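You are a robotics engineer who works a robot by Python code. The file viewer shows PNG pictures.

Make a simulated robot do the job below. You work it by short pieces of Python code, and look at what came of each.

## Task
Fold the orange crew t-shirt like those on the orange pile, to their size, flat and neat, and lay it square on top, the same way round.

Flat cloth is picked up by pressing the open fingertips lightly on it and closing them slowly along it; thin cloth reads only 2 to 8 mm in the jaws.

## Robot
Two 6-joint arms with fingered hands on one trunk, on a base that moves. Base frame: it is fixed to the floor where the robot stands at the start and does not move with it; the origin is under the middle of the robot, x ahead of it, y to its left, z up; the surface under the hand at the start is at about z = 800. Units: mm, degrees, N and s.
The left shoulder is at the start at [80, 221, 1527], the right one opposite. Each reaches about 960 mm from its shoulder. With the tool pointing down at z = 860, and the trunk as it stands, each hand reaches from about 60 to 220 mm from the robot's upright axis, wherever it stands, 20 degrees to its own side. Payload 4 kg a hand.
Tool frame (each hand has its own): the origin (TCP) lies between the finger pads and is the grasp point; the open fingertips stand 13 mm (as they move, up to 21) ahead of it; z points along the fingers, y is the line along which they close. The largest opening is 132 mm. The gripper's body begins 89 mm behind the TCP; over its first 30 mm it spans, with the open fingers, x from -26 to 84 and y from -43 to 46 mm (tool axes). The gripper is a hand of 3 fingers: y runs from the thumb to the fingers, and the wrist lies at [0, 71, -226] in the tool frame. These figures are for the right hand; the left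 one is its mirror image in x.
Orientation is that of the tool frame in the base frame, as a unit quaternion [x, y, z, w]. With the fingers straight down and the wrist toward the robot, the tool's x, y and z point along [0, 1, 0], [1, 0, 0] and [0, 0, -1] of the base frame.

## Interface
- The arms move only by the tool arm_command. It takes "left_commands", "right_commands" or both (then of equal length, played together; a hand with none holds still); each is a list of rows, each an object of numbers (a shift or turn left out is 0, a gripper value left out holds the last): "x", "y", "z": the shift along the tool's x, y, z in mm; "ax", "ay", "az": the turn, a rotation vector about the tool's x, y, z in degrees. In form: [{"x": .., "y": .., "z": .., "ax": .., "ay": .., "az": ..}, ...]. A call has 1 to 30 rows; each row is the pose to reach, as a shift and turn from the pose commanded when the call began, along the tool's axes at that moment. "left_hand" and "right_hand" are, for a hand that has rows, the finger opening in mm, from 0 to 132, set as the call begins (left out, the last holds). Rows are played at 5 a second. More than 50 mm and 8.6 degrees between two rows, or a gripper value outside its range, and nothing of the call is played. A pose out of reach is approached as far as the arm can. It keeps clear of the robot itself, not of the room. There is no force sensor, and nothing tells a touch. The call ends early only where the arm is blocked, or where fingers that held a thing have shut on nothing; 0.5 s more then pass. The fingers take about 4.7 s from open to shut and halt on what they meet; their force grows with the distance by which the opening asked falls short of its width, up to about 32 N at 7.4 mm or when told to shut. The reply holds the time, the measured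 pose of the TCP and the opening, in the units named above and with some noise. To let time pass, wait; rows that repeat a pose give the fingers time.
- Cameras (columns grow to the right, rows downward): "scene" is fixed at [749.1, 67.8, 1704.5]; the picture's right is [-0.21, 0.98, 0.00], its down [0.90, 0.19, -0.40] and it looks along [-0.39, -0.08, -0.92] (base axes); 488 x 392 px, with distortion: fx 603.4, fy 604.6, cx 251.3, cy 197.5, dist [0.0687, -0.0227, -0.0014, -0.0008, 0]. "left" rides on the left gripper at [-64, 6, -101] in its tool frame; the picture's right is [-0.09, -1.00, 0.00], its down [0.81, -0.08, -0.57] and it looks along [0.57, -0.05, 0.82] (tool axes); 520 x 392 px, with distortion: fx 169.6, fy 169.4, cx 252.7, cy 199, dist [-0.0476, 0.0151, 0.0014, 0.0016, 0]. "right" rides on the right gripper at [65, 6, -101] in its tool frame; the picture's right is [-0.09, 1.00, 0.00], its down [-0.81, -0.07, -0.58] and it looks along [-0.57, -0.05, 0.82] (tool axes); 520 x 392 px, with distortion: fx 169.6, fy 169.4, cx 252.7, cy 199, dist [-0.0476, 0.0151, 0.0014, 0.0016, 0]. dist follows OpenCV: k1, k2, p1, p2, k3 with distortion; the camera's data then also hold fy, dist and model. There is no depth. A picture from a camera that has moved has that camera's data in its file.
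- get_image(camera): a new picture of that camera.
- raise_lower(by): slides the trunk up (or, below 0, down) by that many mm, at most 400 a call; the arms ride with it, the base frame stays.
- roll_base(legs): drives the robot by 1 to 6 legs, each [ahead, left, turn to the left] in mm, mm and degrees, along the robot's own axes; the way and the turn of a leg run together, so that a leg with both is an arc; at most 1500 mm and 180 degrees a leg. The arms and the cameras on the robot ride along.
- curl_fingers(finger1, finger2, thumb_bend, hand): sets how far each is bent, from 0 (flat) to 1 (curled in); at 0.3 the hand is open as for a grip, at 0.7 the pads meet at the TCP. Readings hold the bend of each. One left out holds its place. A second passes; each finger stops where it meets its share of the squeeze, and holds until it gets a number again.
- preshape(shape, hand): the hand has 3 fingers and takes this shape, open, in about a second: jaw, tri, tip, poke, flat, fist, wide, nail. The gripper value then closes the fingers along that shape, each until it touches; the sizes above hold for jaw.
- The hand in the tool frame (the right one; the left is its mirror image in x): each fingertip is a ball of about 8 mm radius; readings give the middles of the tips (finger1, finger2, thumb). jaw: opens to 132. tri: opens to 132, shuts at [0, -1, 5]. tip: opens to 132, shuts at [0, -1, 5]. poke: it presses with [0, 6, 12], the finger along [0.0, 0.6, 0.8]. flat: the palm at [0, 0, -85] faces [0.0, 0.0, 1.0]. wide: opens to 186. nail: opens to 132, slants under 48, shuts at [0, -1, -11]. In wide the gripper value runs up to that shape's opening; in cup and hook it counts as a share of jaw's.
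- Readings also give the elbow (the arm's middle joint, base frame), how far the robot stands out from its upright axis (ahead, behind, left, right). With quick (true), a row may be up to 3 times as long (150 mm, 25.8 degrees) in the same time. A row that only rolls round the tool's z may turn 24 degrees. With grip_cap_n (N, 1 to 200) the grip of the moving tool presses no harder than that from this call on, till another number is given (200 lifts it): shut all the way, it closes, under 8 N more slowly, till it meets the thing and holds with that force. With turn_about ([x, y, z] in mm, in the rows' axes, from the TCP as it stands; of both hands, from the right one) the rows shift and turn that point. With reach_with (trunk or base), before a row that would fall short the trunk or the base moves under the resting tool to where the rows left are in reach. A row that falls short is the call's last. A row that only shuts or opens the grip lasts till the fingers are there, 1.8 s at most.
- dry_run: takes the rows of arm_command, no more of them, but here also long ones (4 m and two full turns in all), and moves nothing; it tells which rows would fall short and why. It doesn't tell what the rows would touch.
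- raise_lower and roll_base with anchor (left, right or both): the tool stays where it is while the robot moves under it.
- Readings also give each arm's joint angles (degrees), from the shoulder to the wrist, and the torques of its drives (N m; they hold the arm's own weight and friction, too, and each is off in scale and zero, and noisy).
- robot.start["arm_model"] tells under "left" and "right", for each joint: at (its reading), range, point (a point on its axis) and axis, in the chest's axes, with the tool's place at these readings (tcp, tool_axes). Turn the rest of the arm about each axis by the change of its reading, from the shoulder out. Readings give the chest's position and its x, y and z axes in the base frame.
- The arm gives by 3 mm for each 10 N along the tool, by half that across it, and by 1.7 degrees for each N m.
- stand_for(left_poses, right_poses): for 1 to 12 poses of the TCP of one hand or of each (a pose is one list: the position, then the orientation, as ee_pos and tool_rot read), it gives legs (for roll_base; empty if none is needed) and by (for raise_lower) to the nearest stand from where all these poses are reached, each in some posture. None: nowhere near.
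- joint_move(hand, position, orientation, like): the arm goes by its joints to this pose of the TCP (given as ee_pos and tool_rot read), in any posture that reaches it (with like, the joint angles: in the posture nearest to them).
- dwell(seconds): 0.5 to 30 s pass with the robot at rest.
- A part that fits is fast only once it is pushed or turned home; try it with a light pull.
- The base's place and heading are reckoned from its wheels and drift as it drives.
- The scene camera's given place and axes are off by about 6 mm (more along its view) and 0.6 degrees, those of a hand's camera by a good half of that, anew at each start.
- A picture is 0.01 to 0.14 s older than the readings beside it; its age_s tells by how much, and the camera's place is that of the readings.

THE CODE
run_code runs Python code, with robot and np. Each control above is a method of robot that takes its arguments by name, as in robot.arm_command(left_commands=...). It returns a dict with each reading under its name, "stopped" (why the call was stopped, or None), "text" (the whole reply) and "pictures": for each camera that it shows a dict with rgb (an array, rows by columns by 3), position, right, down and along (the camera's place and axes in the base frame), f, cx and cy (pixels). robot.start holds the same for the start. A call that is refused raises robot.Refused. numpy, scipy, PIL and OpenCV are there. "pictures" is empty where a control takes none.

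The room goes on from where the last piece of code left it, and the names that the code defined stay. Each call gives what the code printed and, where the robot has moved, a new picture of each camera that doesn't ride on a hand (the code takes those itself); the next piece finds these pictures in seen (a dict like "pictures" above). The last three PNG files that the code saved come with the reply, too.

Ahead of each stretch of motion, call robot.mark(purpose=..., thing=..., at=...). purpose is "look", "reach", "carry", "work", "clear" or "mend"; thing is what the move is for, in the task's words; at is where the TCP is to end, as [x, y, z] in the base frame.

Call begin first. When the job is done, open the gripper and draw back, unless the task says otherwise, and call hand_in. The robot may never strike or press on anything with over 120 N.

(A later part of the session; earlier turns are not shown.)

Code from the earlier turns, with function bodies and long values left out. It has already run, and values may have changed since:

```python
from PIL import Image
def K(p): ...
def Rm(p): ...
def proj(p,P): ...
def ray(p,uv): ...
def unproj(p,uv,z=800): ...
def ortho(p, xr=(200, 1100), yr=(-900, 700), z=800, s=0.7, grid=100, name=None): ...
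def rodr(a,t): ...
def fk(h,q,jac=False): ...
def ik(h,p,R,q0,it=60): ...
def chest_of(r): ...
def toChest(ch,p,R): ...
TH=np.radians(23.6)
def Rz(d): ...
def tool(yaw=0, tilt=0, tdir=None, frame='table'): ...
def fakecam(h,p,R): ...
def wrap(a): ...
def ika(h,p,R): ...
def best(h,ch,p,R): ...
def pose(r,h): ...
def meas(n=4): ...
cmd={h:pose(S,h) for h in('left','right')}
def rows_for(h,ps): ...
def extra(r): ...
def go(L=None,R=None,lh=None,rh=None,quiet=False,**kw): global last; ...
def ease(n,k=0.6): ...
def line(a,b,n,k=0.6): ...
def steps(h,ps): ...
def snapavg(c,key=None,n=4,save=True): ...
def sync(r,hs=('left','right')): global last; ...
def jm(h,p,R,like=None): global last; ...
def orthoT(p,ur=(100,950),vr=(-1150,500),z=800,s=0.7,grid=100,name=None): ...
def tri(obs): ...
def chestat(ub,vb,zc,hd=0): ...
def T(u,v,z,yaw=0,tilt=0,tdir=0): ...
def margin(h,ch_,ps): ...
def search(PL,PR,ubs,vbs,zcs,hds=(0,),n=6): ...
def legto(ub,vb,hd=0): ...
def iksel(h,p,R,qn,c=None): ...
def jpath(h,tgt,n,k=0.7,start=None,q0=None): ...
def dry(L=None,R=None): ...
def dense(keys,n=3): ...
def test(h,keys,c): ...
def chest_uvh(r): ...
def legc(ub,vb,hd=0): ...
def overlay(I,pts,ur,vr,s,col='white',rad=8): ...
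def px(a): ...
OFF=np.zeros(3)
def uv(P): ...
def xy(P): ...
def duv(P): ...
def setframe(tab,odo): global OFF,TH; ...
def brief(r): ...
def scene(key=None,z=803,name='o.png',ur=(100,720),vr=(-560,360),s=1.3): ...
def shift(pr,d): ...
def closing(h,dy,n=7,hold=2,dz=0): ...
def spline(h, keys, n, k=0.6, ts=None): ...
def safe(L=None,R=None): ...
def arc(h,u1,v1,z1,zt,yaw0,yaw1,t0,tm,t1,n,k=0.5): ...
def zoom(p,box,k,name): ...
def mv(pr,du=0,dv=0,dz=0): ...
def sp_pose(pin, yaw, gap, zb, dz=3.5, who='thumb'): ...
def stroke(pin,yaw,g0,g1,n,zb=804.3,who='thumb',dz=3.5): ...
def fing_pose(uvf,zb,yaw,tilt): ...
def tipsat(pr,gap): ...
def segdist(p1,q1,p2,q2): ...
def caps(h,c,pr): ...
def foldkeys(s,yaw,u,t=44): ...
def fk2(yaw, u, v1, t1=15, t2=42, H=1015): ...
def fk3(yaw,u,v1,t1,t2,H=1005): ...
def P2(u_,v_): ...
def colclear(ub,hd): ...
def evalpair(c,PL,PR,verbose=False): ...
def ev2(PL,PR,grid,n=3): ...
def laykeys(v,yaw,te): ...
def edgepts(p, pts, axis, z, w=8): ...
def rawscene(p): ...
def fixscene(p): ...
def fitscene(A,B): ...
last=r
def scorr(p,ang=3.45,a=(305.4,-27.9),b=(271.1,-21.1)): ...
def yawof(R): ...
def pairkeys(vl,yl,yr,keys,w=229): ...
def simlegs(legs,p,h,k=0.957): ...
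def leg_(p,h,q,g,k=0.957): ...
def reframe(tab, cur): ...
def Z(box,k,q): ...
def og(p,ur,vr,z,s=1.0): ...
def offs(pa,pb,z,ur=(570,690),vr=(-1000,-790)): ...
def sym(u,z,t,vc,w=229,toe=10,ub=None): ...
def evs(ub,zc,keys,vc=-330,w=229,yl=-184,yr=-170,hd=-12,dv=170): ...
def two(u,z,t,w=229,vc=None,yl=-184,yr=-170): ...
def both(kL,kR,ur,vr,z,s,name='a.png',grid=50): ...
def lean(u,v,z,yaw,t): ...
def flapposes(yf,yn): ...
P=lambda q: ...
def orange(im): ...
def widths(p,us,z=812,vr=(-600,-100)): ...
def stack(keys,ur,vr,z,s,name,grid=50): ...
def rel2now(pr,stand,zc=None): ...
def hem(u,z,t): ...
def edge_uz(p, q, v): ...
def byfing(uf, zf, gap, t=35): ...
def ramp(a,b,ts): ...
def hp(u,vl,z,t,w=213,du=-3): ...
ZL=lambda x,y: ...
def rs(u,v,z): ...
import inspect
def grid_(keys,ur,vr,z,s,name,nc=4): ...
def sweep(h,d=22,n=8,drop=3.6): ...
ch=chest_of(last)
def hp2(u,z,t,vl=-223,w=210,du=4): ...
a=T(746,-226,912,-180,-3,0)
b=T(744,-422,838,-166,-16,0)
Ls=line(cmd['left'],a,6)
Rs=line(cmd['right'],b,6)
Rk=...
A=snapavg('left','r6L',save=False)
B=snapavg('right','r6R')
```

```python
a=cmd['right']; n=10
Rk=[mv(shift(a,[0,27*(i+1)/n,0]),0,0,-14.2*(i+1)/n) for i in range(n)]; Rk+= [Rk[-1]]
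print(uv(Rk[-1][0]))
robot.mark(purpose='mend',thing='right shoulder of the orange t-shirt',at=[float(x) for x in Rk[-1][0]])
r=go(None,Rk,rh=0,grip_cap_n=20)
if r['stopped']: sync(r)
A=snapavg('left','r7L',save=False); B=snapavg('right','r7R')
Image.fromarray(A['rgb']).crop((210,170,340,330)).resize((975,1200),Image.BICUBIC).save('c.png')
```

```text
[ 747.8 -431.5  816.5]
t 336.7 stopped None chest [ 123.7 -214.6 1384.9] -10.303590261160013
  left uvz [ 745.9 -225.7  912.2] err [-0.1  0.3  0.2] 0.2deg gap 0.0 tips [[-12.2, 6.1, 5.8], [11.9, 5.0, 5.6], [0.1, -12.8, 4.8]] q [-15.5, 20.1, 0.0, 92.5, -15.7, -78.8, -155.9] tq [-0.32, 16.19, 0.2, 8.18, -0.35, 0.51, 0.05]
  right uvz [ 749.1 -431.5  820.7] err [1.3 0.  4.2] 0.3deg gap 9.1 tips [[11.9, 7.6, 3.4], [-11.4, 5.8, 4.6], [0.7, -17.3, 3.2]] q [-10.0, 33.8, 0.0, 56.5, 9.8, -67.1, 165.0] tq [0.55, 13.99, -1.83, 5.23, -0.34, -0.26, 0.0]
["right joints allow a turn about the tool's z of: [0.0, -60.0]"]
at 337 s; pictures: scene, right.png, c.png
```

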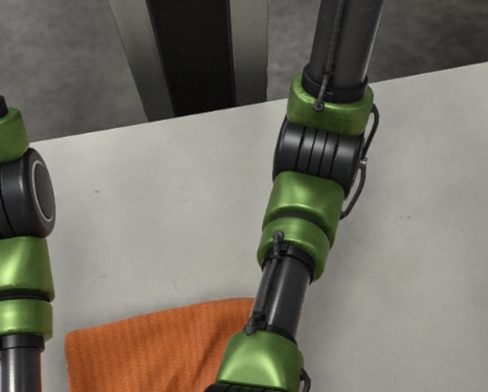

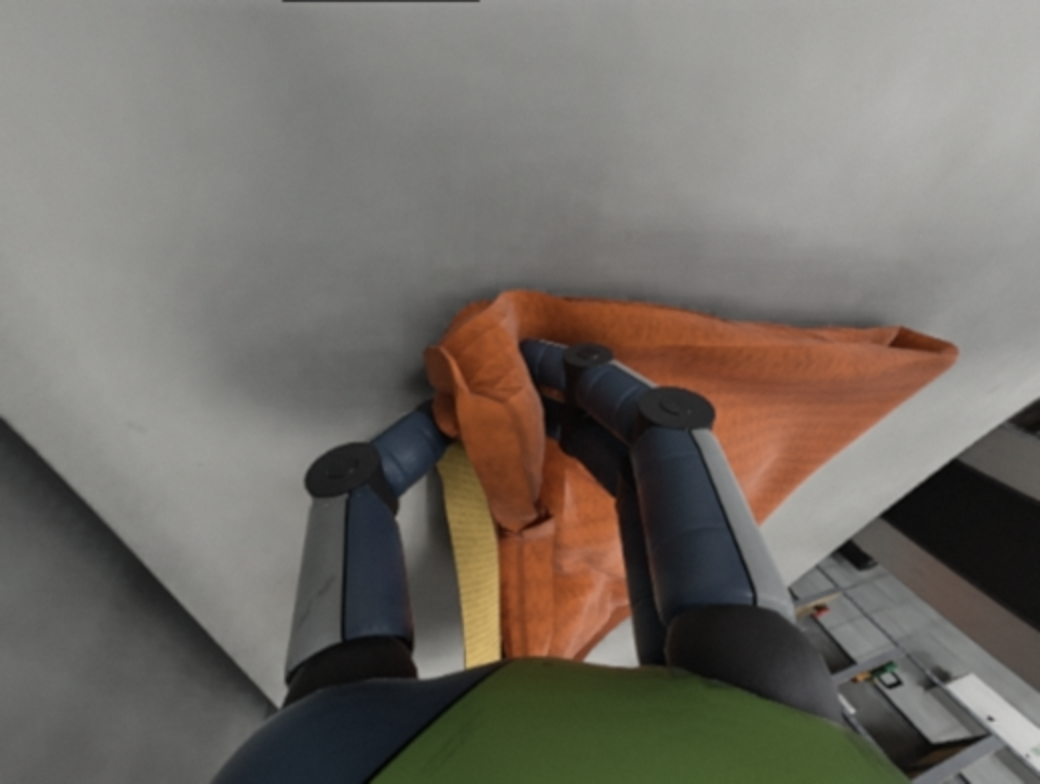

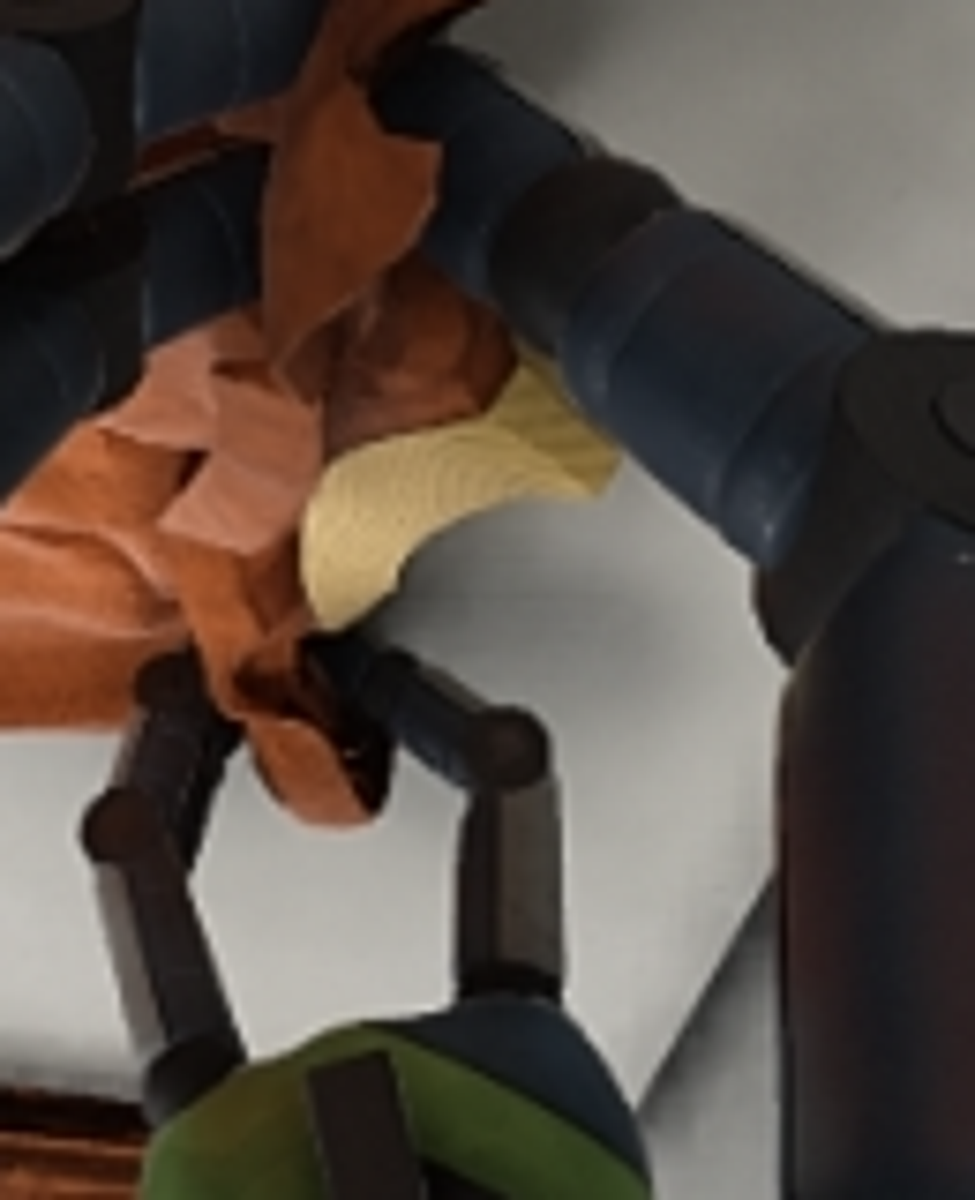

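```python
a=T(747,-224,935,-180,-1,0); b=T(747,-433,930,-166,-1,0)
Ls=line(cmd['left'],a,9); Rs=spline('right',[T(748,-431.5,840,-166,-14,0),b],9)
robot.mark(purpose='carry',thing='folded orange t-shirt',at=[float(x) for x in b[0]])
if safe(Ls,Rs):
    r=go(Ls,Rs)
    if r['stopped']: sync(r)
A=snapavg('left','r8L'); B=snapavg('right','r8R')
```

```text
dry True [(3.3, 0.3), (16.4, 2.3)] 
t 339.3 stopped None chest [ 124.4 -214.8 1384.9] -10.303590261160013
  left uvz [ 747.2 -224.2  934.9] err [ 0.2 -0.2 -0.1] 0.2deg gap 0.0 tips [[-12.2, 6.1, 5.8], [11.9, 5.0, 5.6], [0.1, -12.8, 4.8]] q [-15.5, 20.0, 0.0, 96.4, -16.0, -80.5, -156.6] tq [-0.63, 15.09, 0.66, 7.61, -0.25, 0.42, 0.05]
  right uvz [ 746.6 -433.1  929.9] err [-0.4 -0.1 -0.1] 0.2deg gap 8.0 tips [[12.7, 4.6, 4.3], [-12.7, 5.8, 4.4], [-0.4, -16.2, 2.5]] q [-9.9, 24.5, 0.0, 88.6, 9.5, -75.2, 166.3] tq [0.16, 17.18, -1.9, 8.45, -0.34, 0.2, 0.1]
["left joints allow a turn about the tool's z of: [10.0, -70.0]", "right joints allow a turn about the tool's z of: [0.0, -90.0]"]
at 339 s; pictures: scene, left.png, right.png
```

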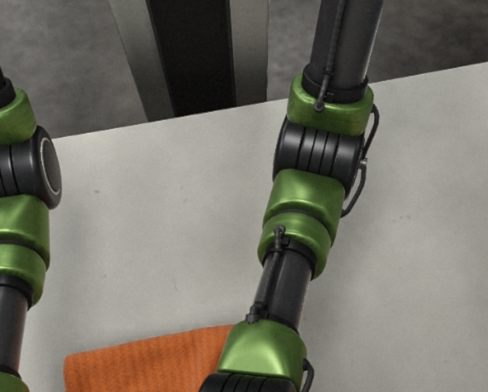

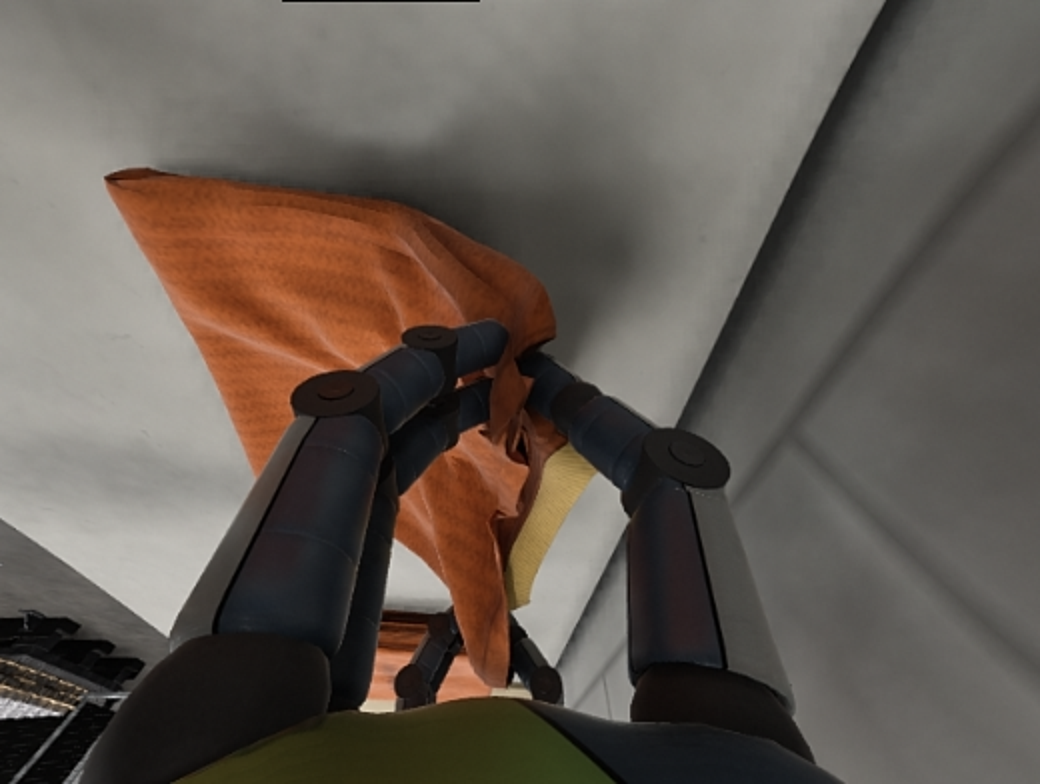

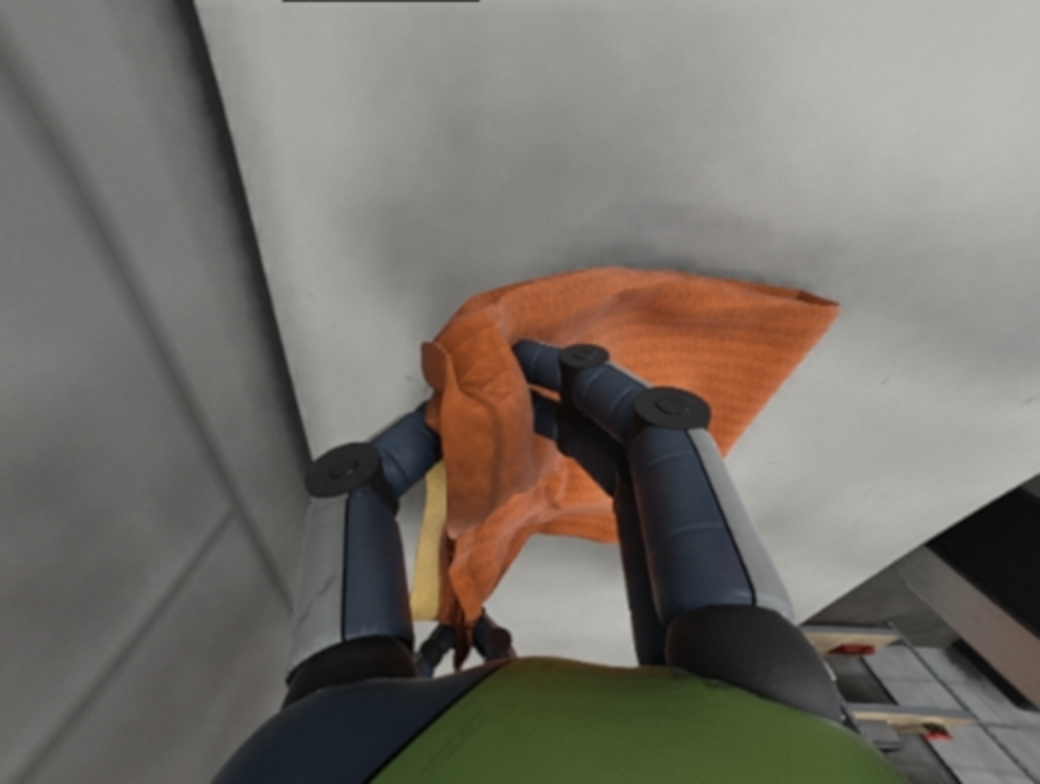

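```python
keys=[(790,1175,10),(780,1135,10),(720,1075,20),(640,1000,30),(560,935,40),(500,890,45),(480,880,45),(480,880,55),(480,880,30)]
for ub,zc,hd in[(124,1585,-10.3),(124,1525,-10.3),(100,1525,-10.3),(124,1465,-10.3)]:
    c=chestat(ub,-748,zc,hd); print('stand',ub,zc,hd,'col',round(colclear(ub,hd)))
    for u,z,t in keys:
        a,b=T(u,-793,z,-180,t,0),T(u,-1003,z,-166,t,0); print('  ',(u,z,t),evalpair(c,[a],[b]),best('left',c,*a),best('right',c,*b))
```

```text
stand 124 1585 -10.3 col 71
   (790, 1175, 10) (10.9, 97, 264, 76, 398) (546, 19, [-19, 24, 0, 94, -23, -73, -153]) (563, 11, [-6, 26, 0, 90, 13, -68, 161])
   (780, 1135, 10) (12.2, 98, 246, 86, 382) (554, 22, [-20, 21, 0, 92, -24, -68, -150]) (569, 12, [-6, 23, 0, 88, 14, -63, 160])
   (720, 1075, 20) (19.1, 98, 164, 151, 318) (529, 36, [-26, 6, 0, 98, -38, -56, -136]) (530, 19, [-5, 6, 0, 98, 19, -47, 153])
   (640, 1000, 30) (43.9, 98, 93, 236, 236) (543, 52, [-37, -7, 0, 95, -66, -50, -105]) (526, 44, [-3, -10, 0, 98, 41, -25, 128])
   (560, 935, 40) (44.8, 99, 49, 320, 161) (592, 53, [-53, -11, 0, 82, -89, -62, -73]) (561, 45, [1, -21, 0, 90, 115, -22, 50])
   (500, 890, 45) (17.7, 99, 30, 382, 110) (638, 38, [-68, -9, 0, 68, -92, -77, -59]) (601, 29, [7, -25, 0, 79, 135, -38, 26])
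   (480, 880, 45) (17.0, 99, 22, 402, 100) (646, 34, [-72, -8, 0, 65, -90, -81, -57]) (606, 30, [10, -26, 0, 78, 134, -42, 25])
   (480, 880, 55) (6.4, 99, 26, 406, 83) (681, 24, [-76, -3, 0, 50, -96, -91, -47]) (641, 23, [12, -23, 0, 67, 141, -58, 14])
   (480, 880, 30) (39.5, 99, 30, 396, 116) (603, 43, [-64, -12, 0, 79, -77, -69, -71]) (566, 39, [5, -27, 0, 89, 102, -24, 60])
stand 124 1525 -10.3 col 71
   (790, 1175, 10) (8.9, 97, 284, 76, 351) (527, 16, [-19, 28, 0, 98, -22, -81, -156]) (544, 9, [-6, 30, 0, 94, 13, -76, 163])
   (780, 1135, 10) (10.0, 97, 263, 86, 338) (531, 18, [-20, 24, 0, 97, -23, -76, -154]) (546, 10, [-6, 26, 0, 94, 13, -72, 162])
   (720, 1075, 20) (15.2, 98, 174, 151, 299) (495, 29, [-26, 8, 0, 106, -35, -64, -143]) (496, 15, [-5, 8, 0, 105, 17, -56, 157])
   (640, 1000, 30) (31.8, 98, 91, 236, 236) (497, 42, [-37, -7, 0, 105, -59, -54, -116]) (479, 32, [-3, -11, 0, 109, 31, -33, 140])
   (560, 935, 40) (41.3, 98, 41, 320, 161) (540, 52, [-53, -14, 0, 95, -84, -63, -85]) (506, 41, [1, -25, 0, 103, 91, -20, 76])
   (500, 890, 45) (35.9, 99, 23, 382, 110) (584, 38, [-68, -14, 0, 84, -90, -77, -70]) (542, 36, [7, -30, 0, 95, 124, -32, 39])
   (480, 880, 45) (33.7, 99, 14, 402, 100) (591, 34, [-72, -14, 0, 82, -88, -81, -68]) (548, 34, [10, -32, 0, 93, 124, -36, 37])
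   (480, 880, 55) (14.9, 99, 8, 406, 83) (626, 26, [-76, -11, 0, 72, -96, -89, -61]) (582, 28, [12, -30, 0, 85, 136, -50, 23])
   (480, 880, 30) (35.0, 99, 27, 396, 116) (549, 43, [-64, -16, 0, 93, -73, -71, -82]) (508, 35, [5, -31, 0, 103, 81, -24, 83])
stand 100 1525 -10.3 col 95
   (790, 1175, 10) (9.3, 97, 300, 76, 362) (547, 15, [-18, 31, 0, 93, -22, -78, -157]) (567, 9, [-6, 34, 0, 88, 13, -74, 163])
   (780, 1135, 10) (10.4, 97, 280, 86, 348) (551, 18, [-18, 27, 0, 93, -22, -74, -154]) (569, 10, [-6, 30, 0, 88, 13, -69, 162])
   (720, 1075, 20) (15.3, 98, 190, 151, 304) (512, 28, [-24, 11, 0, 102, -34, -62, -144]) (516, 15, [-5, 12, 0, 101, 17, -55, 157])
   (640, 1000, 30) (30.8, 98, 108, 236, 236) (508, 44, [-34, -5, 0, 103, -57, -52, -118]) (495, 31, [-3, -7, 0, 106, 30, -33, 141])
   (560, 935, 40) (44.8, 98, 50, 320, 161) (545, 53, [-49, -13, 0, 94, -84, -59, -86]) (516, 45, [0, -21, 0, 101, 88, -19, 79])
   (500, 890, 45) (30.5, 99, 31, 382, 110) (587, 43, [-63, -13, 0, 83, -91, -72, -70]) (549, 39, [4, -27, 0, 93, 125, -29, 39])
   (480, 880, 45) (28.2, 99, 25, 402, 100) (593, 39, [-67, -13, 0, 81, -90, -76, -68]) (553, 37, [6, -29, 0, 92, 126, -32, 36])
   (480, 880, 55) (12.8, 99, 22, 406, 83) (627, 30, [-70, -11, 0, 71, -99, -85, -60]) (586, 24, [8, -27, 0, 83, 140, -46, 21])
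   (480, 880, 30) (38.3, 99, 34, 396, 116) (553, 48, [-59, -15, 0, 92, -74, -67, -84]) (516, 38, [3, -28, 0, 101, 77, -22, 88])
stand 124 1465 -10.3 col 71
   (790, 1175, 10) (7.1, 97, 309, 76, 311) (514, 13, [-19, 33, 0, 101, -22, -88, -159]) (532, 7, [-6, 35, 0, 97, 12, -84, 165])
   (780, 1135, 10) (8.1, 97, 286, 86, 293) (513, 15, [-20, 28, 0, 101, -23, -84, -157]) (530, 8, [-6, 30, 0, 98, 13, -80, 164])
   (720, 1075, 20) (12.2, 98, 191, 151, 245) (466, 23, [-26, 11, 0, 112, -33, -72, -149]) (467, 12, [-5, 12, 0, 112, 15, -65, 160])
   (640, 1000, 30) (24.1, 98, 96, 236, 228) (455, 33, [-37, -6, 0, 114, -53, -60, -126]) (435, 24, [-3, -10, 0, 118, 24, -42, 148])
   (560, 935, 40) (32.4, 98, 39, 320, 161) (489, 40, [-53, -16, 0, 107, -79, -64, -96]) (452, 32, [1, -27, 0, 115, 67, -22, 102])
   (500, 890, 45) (31.7, 98, 20, 382, 110) (530, 38, [-68, -18, 0, 97, -87, -77, -81]) (485, 32, [7, -34, 0, 108, 110, -28, 55])
   (480, 880, 45) (29.7, 98, 10, 402, 100) (538, 33, [-72, -18, 0, 96, -87, -82, -79]) (489, 30, [10, -36, 0, 107, 113, -31, 51])
   (480, 880, 55) (24.0, 99, 1, 406, 83) (571, 27, [-76, -16, 0, 87, -96, -88, -71]) (523, 30, [12, -36, 0, 99, 130, -43, 32])
   (480, 880, 30) (31.9, 98, 26, 396, 116) (497, 41, [-64, -19, 0, 105, -70, -74, -92]) (451, 32, [5, -34, 0, 115, 63, -26, 103])
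at 339 s; pictures: none, as the robot has not moved
```

```python
ch=chest_of(last)
a=T(755,-224,1040,-180,8,0); b=T(755,-433,1035,-166,8,0)
Ls=line(cmd['left'],a,8); Rs=line(cmd['right'],b,8)
print(evalpair(ch,Ls,Rs),safe(Ls,Rs))
for ub,zc,hd in[(110,1385,-10.3)]:
    c=chestat(ub,-748,zc,hd); print('stand',ub,zc,hd,'col',round(colclear(ub,hd)))
    for u,z,t in keys:
        a_,b_=T(u,-793,z,-180,t,0),T(u,-1003,z,-166,t,0); print('  ',(u,z,t),evalpair(c,[a_],[b_]),best('left',c,*a_),best('right',c,*b_))
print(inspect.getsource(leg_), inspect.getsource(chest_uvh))
print([k for k in last.keys()])
print(last['text'][:1800])
```

```text
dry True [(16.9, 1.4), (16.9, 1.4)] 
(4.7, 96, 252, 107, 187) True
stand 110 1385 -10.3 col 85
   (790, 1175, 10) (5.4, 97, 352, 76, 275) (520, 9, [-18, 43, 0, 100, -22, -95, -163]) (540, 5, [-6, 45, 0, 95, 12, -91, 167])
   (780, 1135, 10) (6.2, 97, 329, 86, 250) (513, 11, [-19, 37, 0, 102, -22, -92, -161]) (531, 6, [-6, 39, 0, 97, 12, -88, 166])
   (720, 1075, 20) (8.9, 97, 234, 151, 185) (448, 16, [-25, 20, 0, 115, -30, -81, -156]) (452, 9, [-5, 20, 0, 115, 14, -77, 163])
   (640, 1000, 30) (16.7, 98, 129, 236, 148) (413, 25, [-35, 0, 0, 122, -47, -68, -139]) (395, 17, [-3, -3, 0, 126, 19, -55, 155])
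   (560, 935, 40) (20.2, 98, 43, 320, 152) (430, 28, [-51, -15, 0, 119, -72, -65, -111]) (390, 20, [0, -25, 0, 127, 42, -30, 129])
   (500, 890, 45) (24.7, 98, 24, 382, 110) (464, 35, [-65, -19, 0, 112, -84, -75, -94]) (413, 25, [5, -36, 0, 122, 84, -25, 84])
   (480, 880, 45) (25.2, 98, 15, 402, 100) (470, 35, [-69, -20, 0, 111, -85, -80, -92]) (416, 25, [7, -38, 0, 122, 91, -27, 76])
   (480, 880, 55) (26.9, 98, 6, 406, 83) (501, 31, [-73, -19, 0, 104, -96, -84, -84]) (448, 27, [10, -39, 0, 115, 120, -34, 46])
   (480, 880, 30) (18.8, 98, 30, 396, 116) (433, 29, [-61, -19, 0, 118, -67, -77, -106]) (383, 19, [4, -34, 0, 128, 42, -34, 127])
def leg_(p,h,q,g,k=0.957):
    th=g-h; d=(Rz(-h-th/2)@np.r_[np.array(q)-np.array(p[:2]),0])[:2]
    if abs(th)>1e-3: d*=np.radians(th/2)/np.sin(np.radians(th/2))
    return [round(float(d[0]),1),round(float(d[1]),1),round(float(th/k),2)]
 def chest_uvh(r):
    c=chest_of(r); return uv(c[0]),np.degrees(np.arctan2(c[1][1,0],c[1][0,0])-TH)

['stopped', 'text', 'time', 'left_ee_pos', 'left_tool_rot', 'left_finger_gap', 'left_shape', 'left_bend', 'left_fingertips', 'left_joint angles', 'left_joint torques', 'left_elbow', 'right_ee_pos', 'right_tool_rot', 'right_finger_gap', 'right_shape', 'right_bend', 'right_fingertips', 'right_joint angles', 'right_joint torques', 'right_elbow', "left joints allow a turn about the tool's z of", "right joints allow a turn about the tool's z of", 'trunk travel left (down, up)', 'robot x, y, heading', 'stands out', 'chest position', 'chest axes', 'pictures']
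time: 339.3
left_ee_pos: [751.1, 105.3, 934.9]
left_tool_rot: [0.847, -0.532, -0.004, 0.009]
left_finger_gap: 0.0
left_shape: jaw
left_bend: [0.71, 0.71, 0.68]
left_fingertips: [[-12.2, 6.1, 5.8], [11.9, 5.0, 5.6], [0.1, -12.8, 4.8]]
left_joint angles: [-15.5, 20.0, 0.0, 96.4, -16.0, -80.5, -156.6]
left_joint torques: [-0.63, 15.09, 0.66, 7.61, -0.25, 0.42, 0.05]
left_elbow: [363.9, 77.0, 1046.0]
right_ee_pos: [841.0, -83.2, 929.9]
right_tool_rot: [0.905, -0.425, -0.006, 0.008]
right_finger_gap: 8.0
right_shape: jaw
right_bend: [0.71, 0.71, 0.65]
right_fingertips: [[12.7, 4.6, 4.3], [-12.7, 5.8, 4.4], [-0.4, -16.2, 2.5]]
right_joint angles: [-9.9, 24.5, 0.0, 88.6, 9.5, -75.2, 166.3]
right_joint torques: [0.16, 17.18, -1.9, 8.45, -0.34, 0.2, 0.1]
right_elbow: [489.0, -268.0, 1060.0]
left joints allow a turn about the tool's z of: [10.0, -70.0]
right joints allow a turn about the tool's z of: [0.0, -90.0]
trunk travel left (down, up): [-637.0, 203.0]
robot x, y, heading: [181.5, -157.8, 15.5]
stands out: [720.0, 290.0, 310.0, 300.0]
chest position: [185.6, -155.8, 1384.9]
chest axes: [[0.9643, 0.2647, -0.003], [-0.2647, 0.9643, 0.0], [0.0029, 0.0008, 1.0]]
at 339 s; pictures: scene
```

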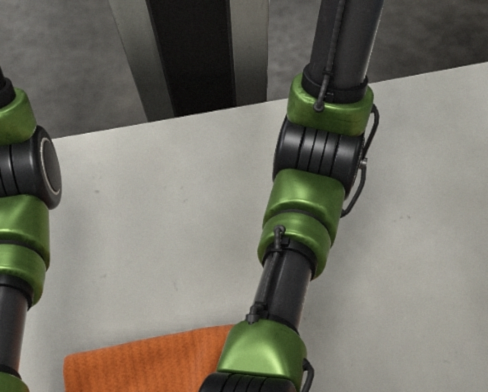

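```python
robot.mark(purpose='carry',thing='folded orange t-shirt',at=[float(x) for x in (b[0]+[0,0,140])])
r=go(Ls,Rs)
if r['stopped']: sync(r)
else:
    r=robot.raise_lower(by=140); sync(r); brief(r)
A=snapavg('left','s1L'); B=snapavg('right','s1R')
```

```text
t 341.6 stopped None chest [ 124.6 -214.9 1384.8] -10.303590261160013
  left uvz [ 755.1 -224.1 1040. ] err [ 0.1 -0.1  0. ] 0.1deg gap 0.0 tips [[-12.2, 6.1, 5.8], [11.9, 5.0, 5.6], [0.1, -12.8, 4.8]] q [-17.0, 23.3, 0.0, 108.6, -20.0, -87.3, -159.9] tq [-0.75, 15.11, 0.17, 7.14, -0.27, 0.78, 0.11]
  right uvz [ 754.8 -433.4 1035.3] err [-0.2 -0.4  0.3] 0.1deg gap 8.4 tips [[12.7, 4.6, 4.3], [-12.3, 4.3, 4.8], [-0.4, -16.2, 2.5]] q [-9.9, 26.7, 0.0, 102.1, 9.3, -81.7, 167.4] tq [0.26, 17.24, -1.91, 7.92, -0.41, 0.3, 0.07]
["left joints allow a turn about the tool's z of: [10.0, -60.0]", "right joints allow a turn about the tool's z of: [0.0, -80.0]"]
t 344.0 stopped None chest [ 124.2 -214.8 1524.5] -10.303590261160013
  left uvz [ 754.4 -224.2 1179.1] err [0. 0. 0.] 0.0deg gap 0.0 tips [[-12.2, 6.1, 5.8], [11.9, 5.0, 5.6], [0.1, -12.8, 4.8]] q [-17.0, 23.2, 0.0, 108.6, -20.0, -87.2, -159.9] tq [-0.45, 15.52, 0.05, 7.12, -0.24, 0.71, 0.12]
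  right uvz [ 754.6 -433.3 1173.9] err [0. 0. 0.] 0.0deg gap 8.4 tips [[12.7, 4.6, 4.3], [-12.3, 4.3, 4.8], [-0.4, -16.2, 2.5]] q [-9.9, 26.6, 0.0, 102.0, 9.3, -81.6, 167.4] tq [0.72, 18.08, -1.77, 7.34, -0.34, 0.31, 0.04]
at 345 s; pictures: scene, left.png, right.png
```

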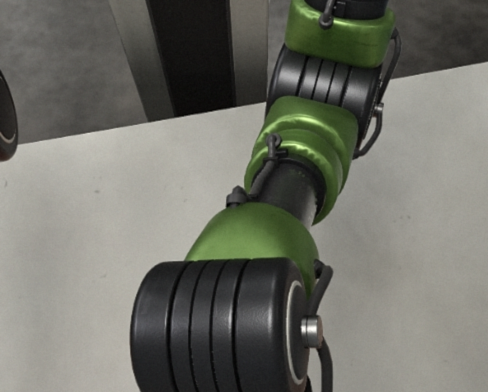

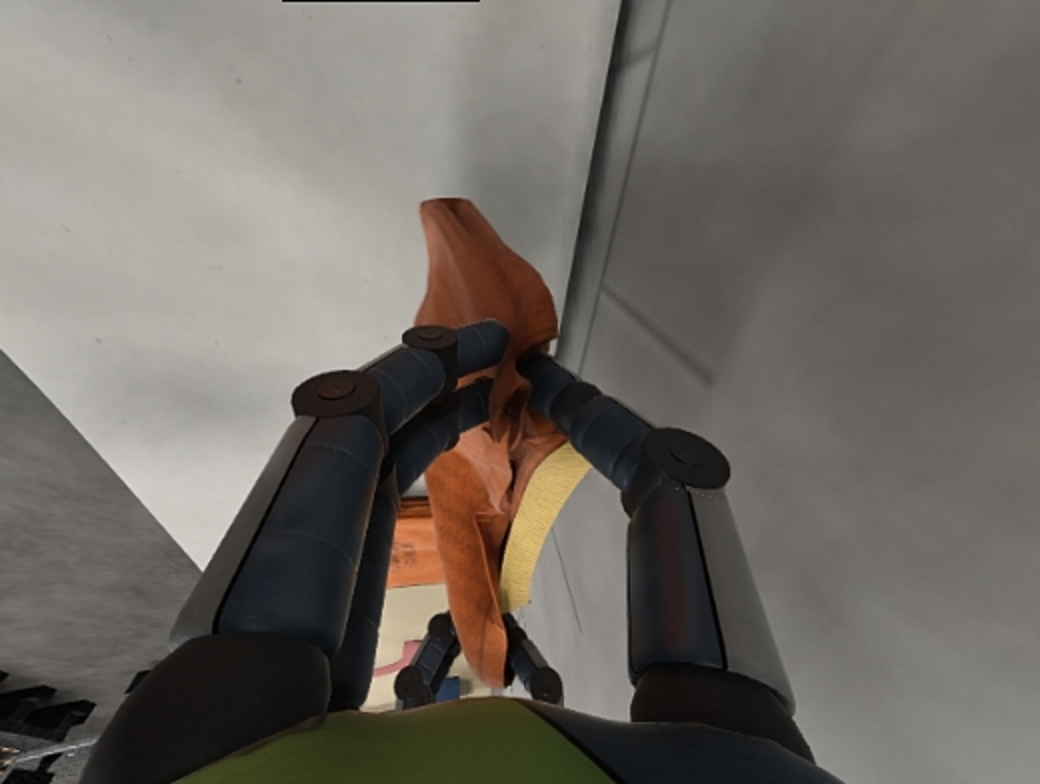

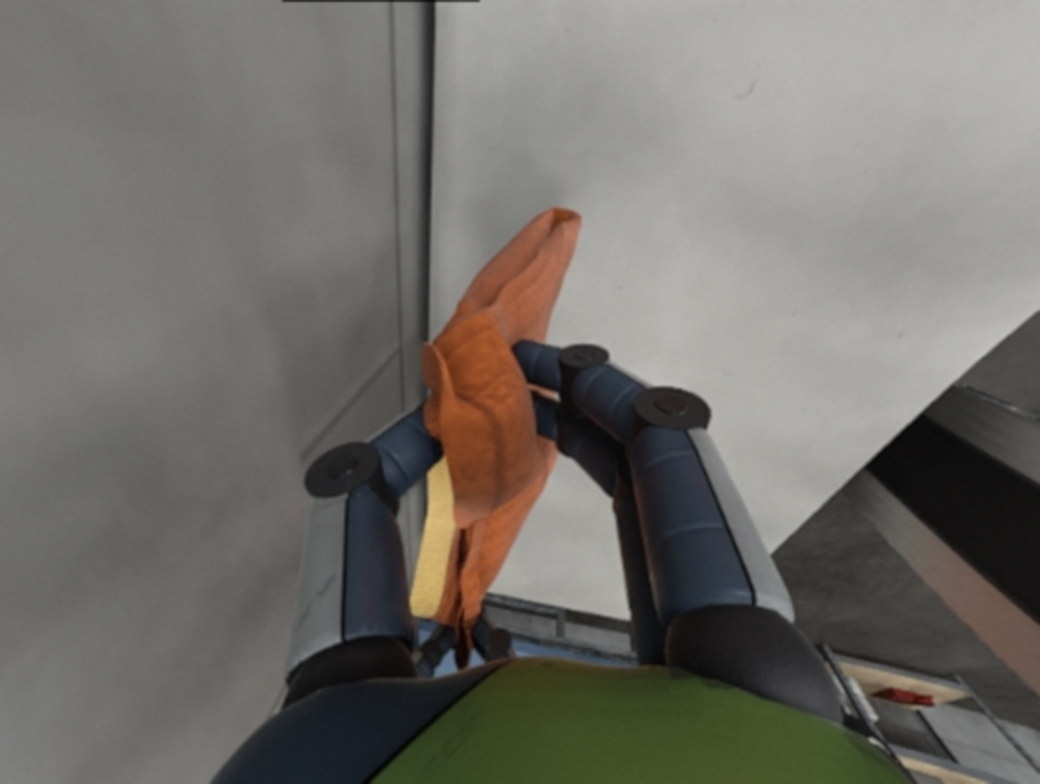

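```python
for z in(870,885,900): print(z,np.round(uv(unproj(A,px([(420,203),(468,199)]),z))).tolist(),np.round(uv(unproj(B,px([(555,208),(580,217)]),z))).tolist())
p0,h0=chest_uvh(last)
legs=[leg_(p0,h0,(114,-740),h0)]
print(legs,simlegs(legs,p0,h0)[-1])
robot.mark(purpose='carry',thing='folded orange t-shirt',at=[float(x) for x in xy([745,-958,1174])])
r=robot.roll_base(legs=legs); sync(r); brief(r); print(r['text'][-400:])
A=snapavg('left','s2L'); B=snapavg('right','s2R')
```

```text
870 [[705.0, -199.0, 870.0], [755.0, -191.0, 870.0]] [[750.0, -467.0, 870.0], [722.0, -463.0, 870.0]]
885 [[707.0, -197.0, 885.0], [754.0, -190.0, 885.0]] [[750.0, -468.0, 885.0], [723.0, -465.0, 885.0]]
900 [[708.0, -196.0, 900.0], [754.0, -189.0, 900.0]] [[750.0, -469.0, 900.0], [724.0, -466.0, 900.0]]
[[83.9, -518.5, 0.0]] [ 114.1 -740.   -10.3   81. ]
t 348.7 stopped None chest [ 112.  -748.7 1524.4] -9.799079531713263
  left uvz [ 742.1 -752.3 1179.9] err [0. 0. 0.] 0.0deg gap 0.0 tips [[-12.2, 6.1, 5.8], [11.9, 5.0, 5.6], [0.1, -12.8, 4.8]] q [-17.0, 23.3, 0.0, 108.7, -20.0, -87.4, -159.9] tq [-0.25, 14.91, -0.23, 7.41, -0.34, 0.65, 0.11]
  right uvz [ 744.2 -961.4 1174.5] err [0. 0. 0.] 0.0deg gap 8.4 tips [[12.7, 4.6, 4.3], [-12.3, 4.3, 4.8], [-0.4, -16.2, 2.5]] q [-9.9, 26.6, 0.0, 102.1, 9.3, -81.7, 167.4] tq [0.21, 17.45, -1.92, 8.05, -0.34, 0.2, 0.07]
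.9, 26.6, 0.0, 102.1, 9.3, -81.7, 167.4]
right_joint torques: [0.21, 17.45, -1.92, 8.05, -0.34, 0.2, 0.07]
right_elbow: [720.0, -746.0, 1206.0]
trunk travel left (down, up): [-777.0, 63.0]
robot x, y, heading: [402.0, -644.1, 16.0]
stands out: [720.0, 290.0, 310.0, 300.0]
chest position: [405.6, -642.5, 1524.4]
chest axes: [[0.962, 0.2732, -0.0033], [-0.2732, 0.962, 0.0007], [0.0033, 0.0002, 1.0]]
at 349 s; pictures: scene, left.png, right.png
```

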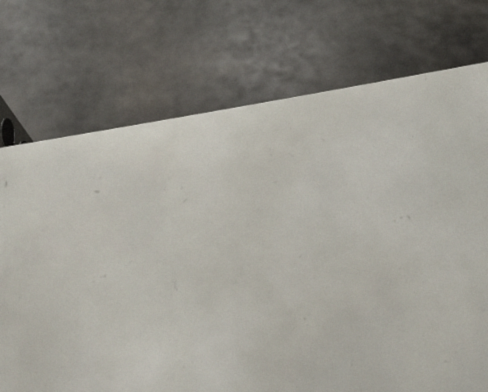

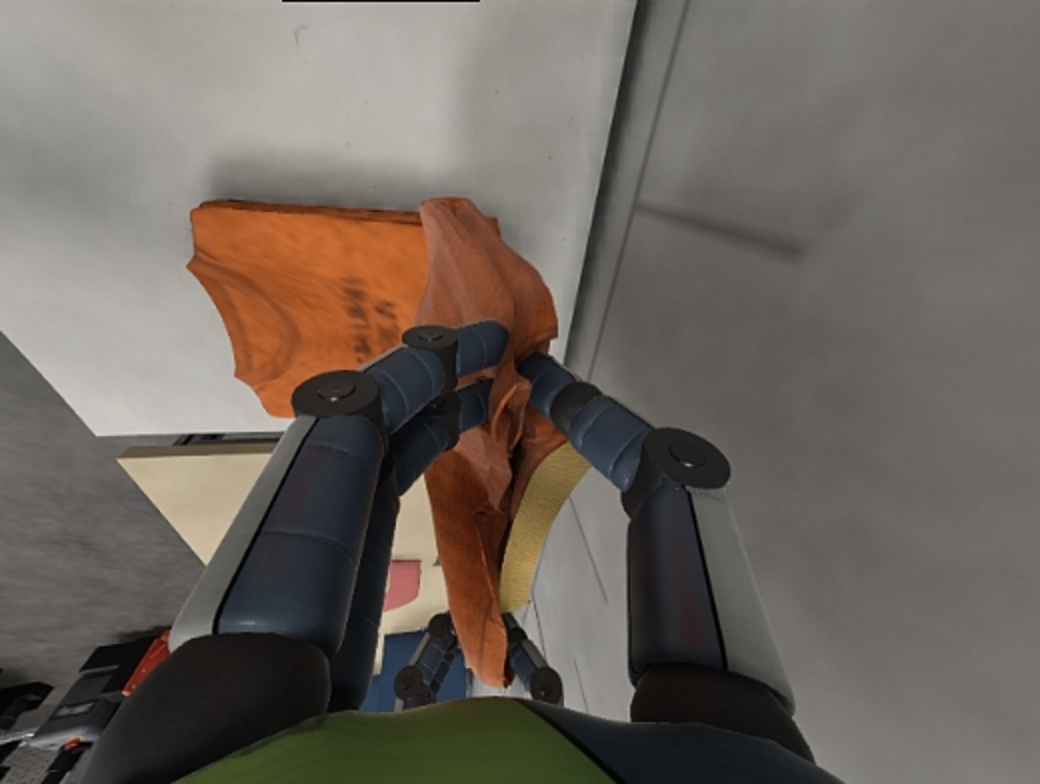

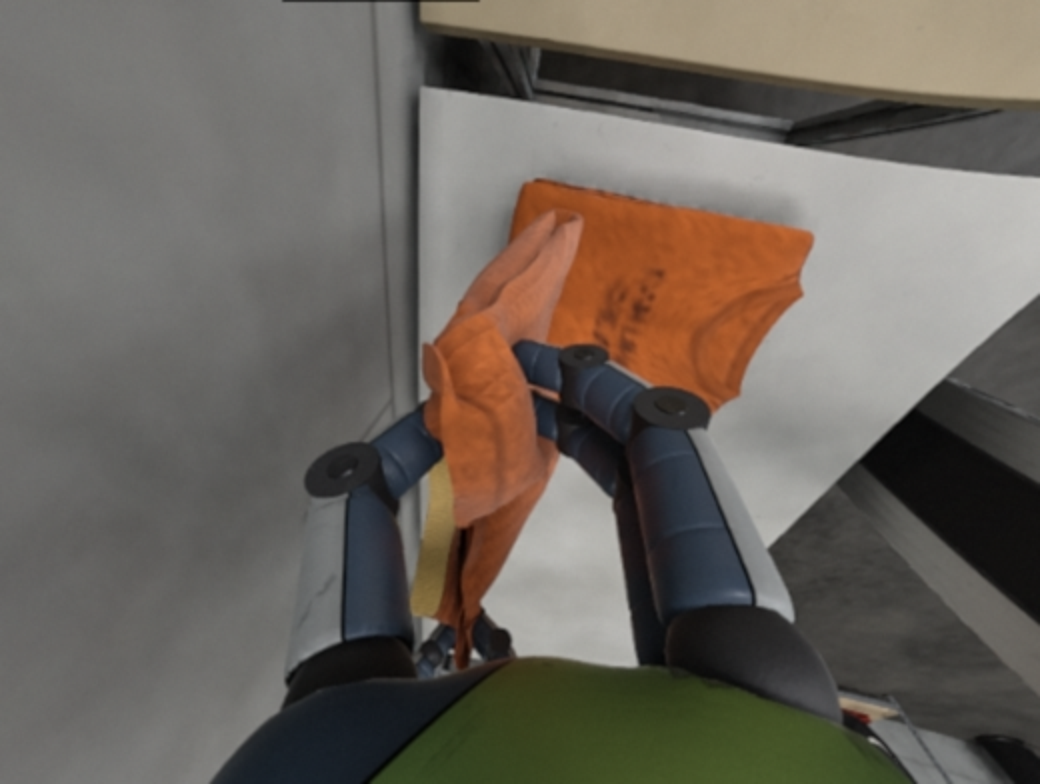

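```python
print(uv(A['position']),uv(B['position']))
print('table FR (left cam)',uv(unproj(A,px([(97,436)]),800)),'BR (right cam)',uv(unproj(B,px([(420,86)]),800)))
print('front edge L',np.round(uv(unproj(A,px([(0,331),(50,385)]),800))[:,:2]).tolist(),' R',np.round(uv(unproj(B,px([(1039,295),(900,425),(780,540)]),800))[:,:2]).tolist())
print('back edge L',np.round(uv(unproj(A,px([(637,0),(606,160),(570,340)]),800))[:,:2]).tolist(),' R',np.round(uv(unproj(B,px([(420,150),(420,330)]),800))[:,:2]).tolist())
print('right edge R',np.round(uv(unproj(B,px([(530,101),(790,144),(1039,177)]),800))[:,:2]).tolist())
for nm,a_,b_ in[('collarL',(187,266),(739,396)),('collarR',(234,375),(803,294)),('shR',(270,415),(812,236))]:
    print(nm,tri([(A,px(a_)),(B,px(b_))]))
print('L cam z850',np.round(uv(unproj(A,px([(192,212),(187,266),(234,375),(270,415),(418,224),(497,222)]),850))[:,:2]).tolist())
print('R cam z850',np.round(uv(unproj(B,px([(812,236),(803,294),(739,396),(524,183),(511,235),(660,204)]),850))[:,:2]).tolist())
both('s2L','s2R',(360,860),(-1120,-680),850,1.5,name='a.png')
```

```text
[ 721.7 -686.  1279.1] [  739.9 -1023.2  1275.7]
table FR (left cam) [[  160.7 -1101.3   800. ]] BR (right cam) [[  913.7 -1082.2   800. ]]
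front edge L [[154.0, -920.0], [155.0, -1003.0]]  R [[164.0, -1000.0], [151.0, -801.0], [143.0, -493.0]]
back edge L [[906.0, -531.0], [911.0, -666.0], [917.0, -909.0]]  R [[912.0, -1023.0], [906.0, -788.0]]
right edge R [[790.0, -1086.0], [510.0, -1093.0], [271.0, -1098.0]]
collarL (array([ 427.6, -811.3,  841.3]), [np.float64(1.4), np.float64(1.4)])
collarR (array([ 429.4, -958.4,  838.9]), [np.float64(1.7), np.float64(1.7)])
shR (array([  466.8, -1017.3,   853.8]), [np.float64(2.3), np.float64(2.3)])
L cam z850 [[458.0, -753.0], [432.0, -809.0], [435.0, -952.0], [462.0, -1021.0], [688.0, -750.0], [777.0, -741.0]]
R cam z850 [[467.0, -1017.0], [439.0, -960.0], [436.0, -816.0], [778.0, -1011.0], [782.0, -957.0], [631.0, -1016.0]]
at 349 s; pictures: a.png
```

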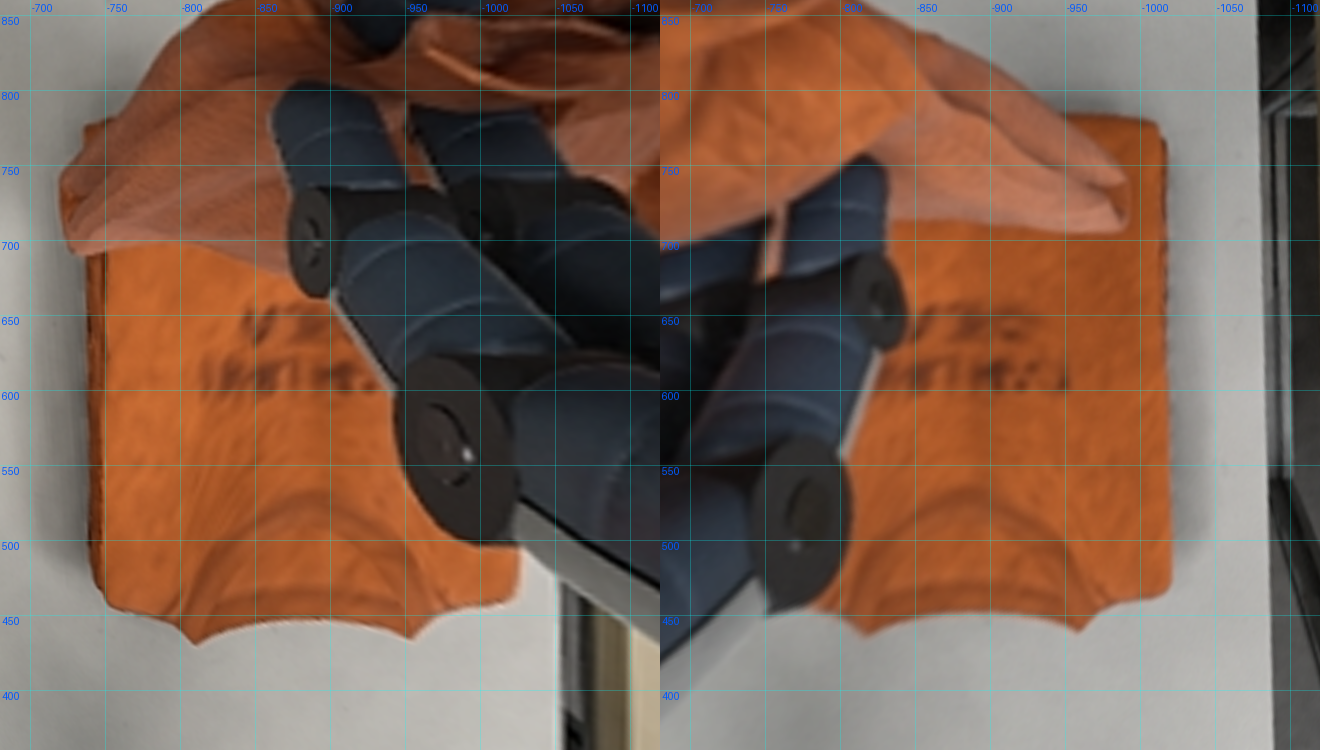

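```python
reframe([(150,-1112),(907,-1112)],[(161,-1101),(914,-1083)])
print(np.degrees(TH),OFF); brief(last)
for nm,a_,b_ in[('collarL',(187,266),(739,396)),('collarR',(234,375),(803,294)),('shR',(270,415),(812,236))]:
    print(nm,tri([(A,px(a_)),(B,px(b_))]))
for z in(843,850):
    print('L cam',z,np.round(uv(unproj(A,px([(192,212),(187,266),(234,375),(270,415),(418,224),(497,222)]),z))[:,:2]).tolist())
    print('R cam',z,np.round(uv(unproj(B,px([(812,236),(803,294),(739,396),(524,183),(511,235),(660,204)]),z))[:,:2]).tolist())
for z in(885,): print('packet',z,np.round(uv(unproj(A,px([(420,203),(468,199)]),z))).tolist(),np.round(uv(unproj(B,px([(555,210),(580,217)]),z))).tolist())
both('s2L','s2R',(360,860),(-1120,-680),847,1.5,name='a.png')
```

```text
TH 27.022544493903823 OFF [-38.3 -17.2   0. ] res [[1.892445641354783, -4.547473508864641e-13], [-1.892445641354584, -2.2737367544323206e-13]]
27.022544493903823 [-38.3 -17.2   0. ]
t 348.7 stopped None chest [ 111.3 -758.7 1524.4] -11.168438972620452
  left uvz [ 741.1 -777.3 1179.9] err [0. 0. 0.] 0.0deg gap 0.0 tips [[-12.2, 6.1, 5.8], [11.9, 5.0, 5.6], [0.1, -12.8, 4.8]] q [-17.0, 23.3, 0.0, 108.7, -20.0, -87.4, -159.9] tq [-0.25, 14.91, -0.23, 7.41, -0.34, 0.65, 0.11]
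  right uvz [ 738.3 -986.4 1174.5] err [0. 0. 0.] 0.0deg gap 8.4 tips [[12.7, 4.6, 4.3], [-12.3, 4.3, 4.8], [-0.4, -16.2, 2.5]] q [-9.9, 26.6, 0.0, 102.1, 9.3, -81.7, 167.4] tq [0.21, 17.45, -1.92, 8.05, -0.34, 0.2, 0.07]
collarL (array([ 425.4, -828.7,  841.3]), [np.float64(1.4), np.float64(1.4)])
collarR (array([ 423.7, -975.8,  838.9]), [np.float64(1.7), np.float64(1.7)])
shR (array([  459.6, -1035.7,   853.8]), [np.float64(2.3), np.float64(2.3)])
L cam 843 [[452.0, -773.0], [425.0, -829.0], [424.0, -974.0], [450.0, -1045.0], [687.0, -774.0], [777.0, -767.0]]
R cam 843 [[455.0, -1035.0], [429.0, -977.0], [428.0, -830.0], [771.0, -1036.0], [777.0, -981.0], [622.0, -1039.0]]
L cam 850 [[457.0, -772.0], [430.0, -827.0], [429.0, -970.0], [454.0, -1040.0], [687.0, -773.0], [777.0, -766.0]]
R cam 850 [[460.0, -1036.0], [434.0, -978.0], [433.0, -833.0], [770.0, -1036.0], [777.0, -983.0], [624.0, -1039.0]]
packet 885 [[693.0, -749.0, 885.0], [741.0, -742.0, 885.0]] [[732.0, -1018.0, 885.0], [706.0, -1016.0, 885.0]]
at 349 s; pictures: a.png
```

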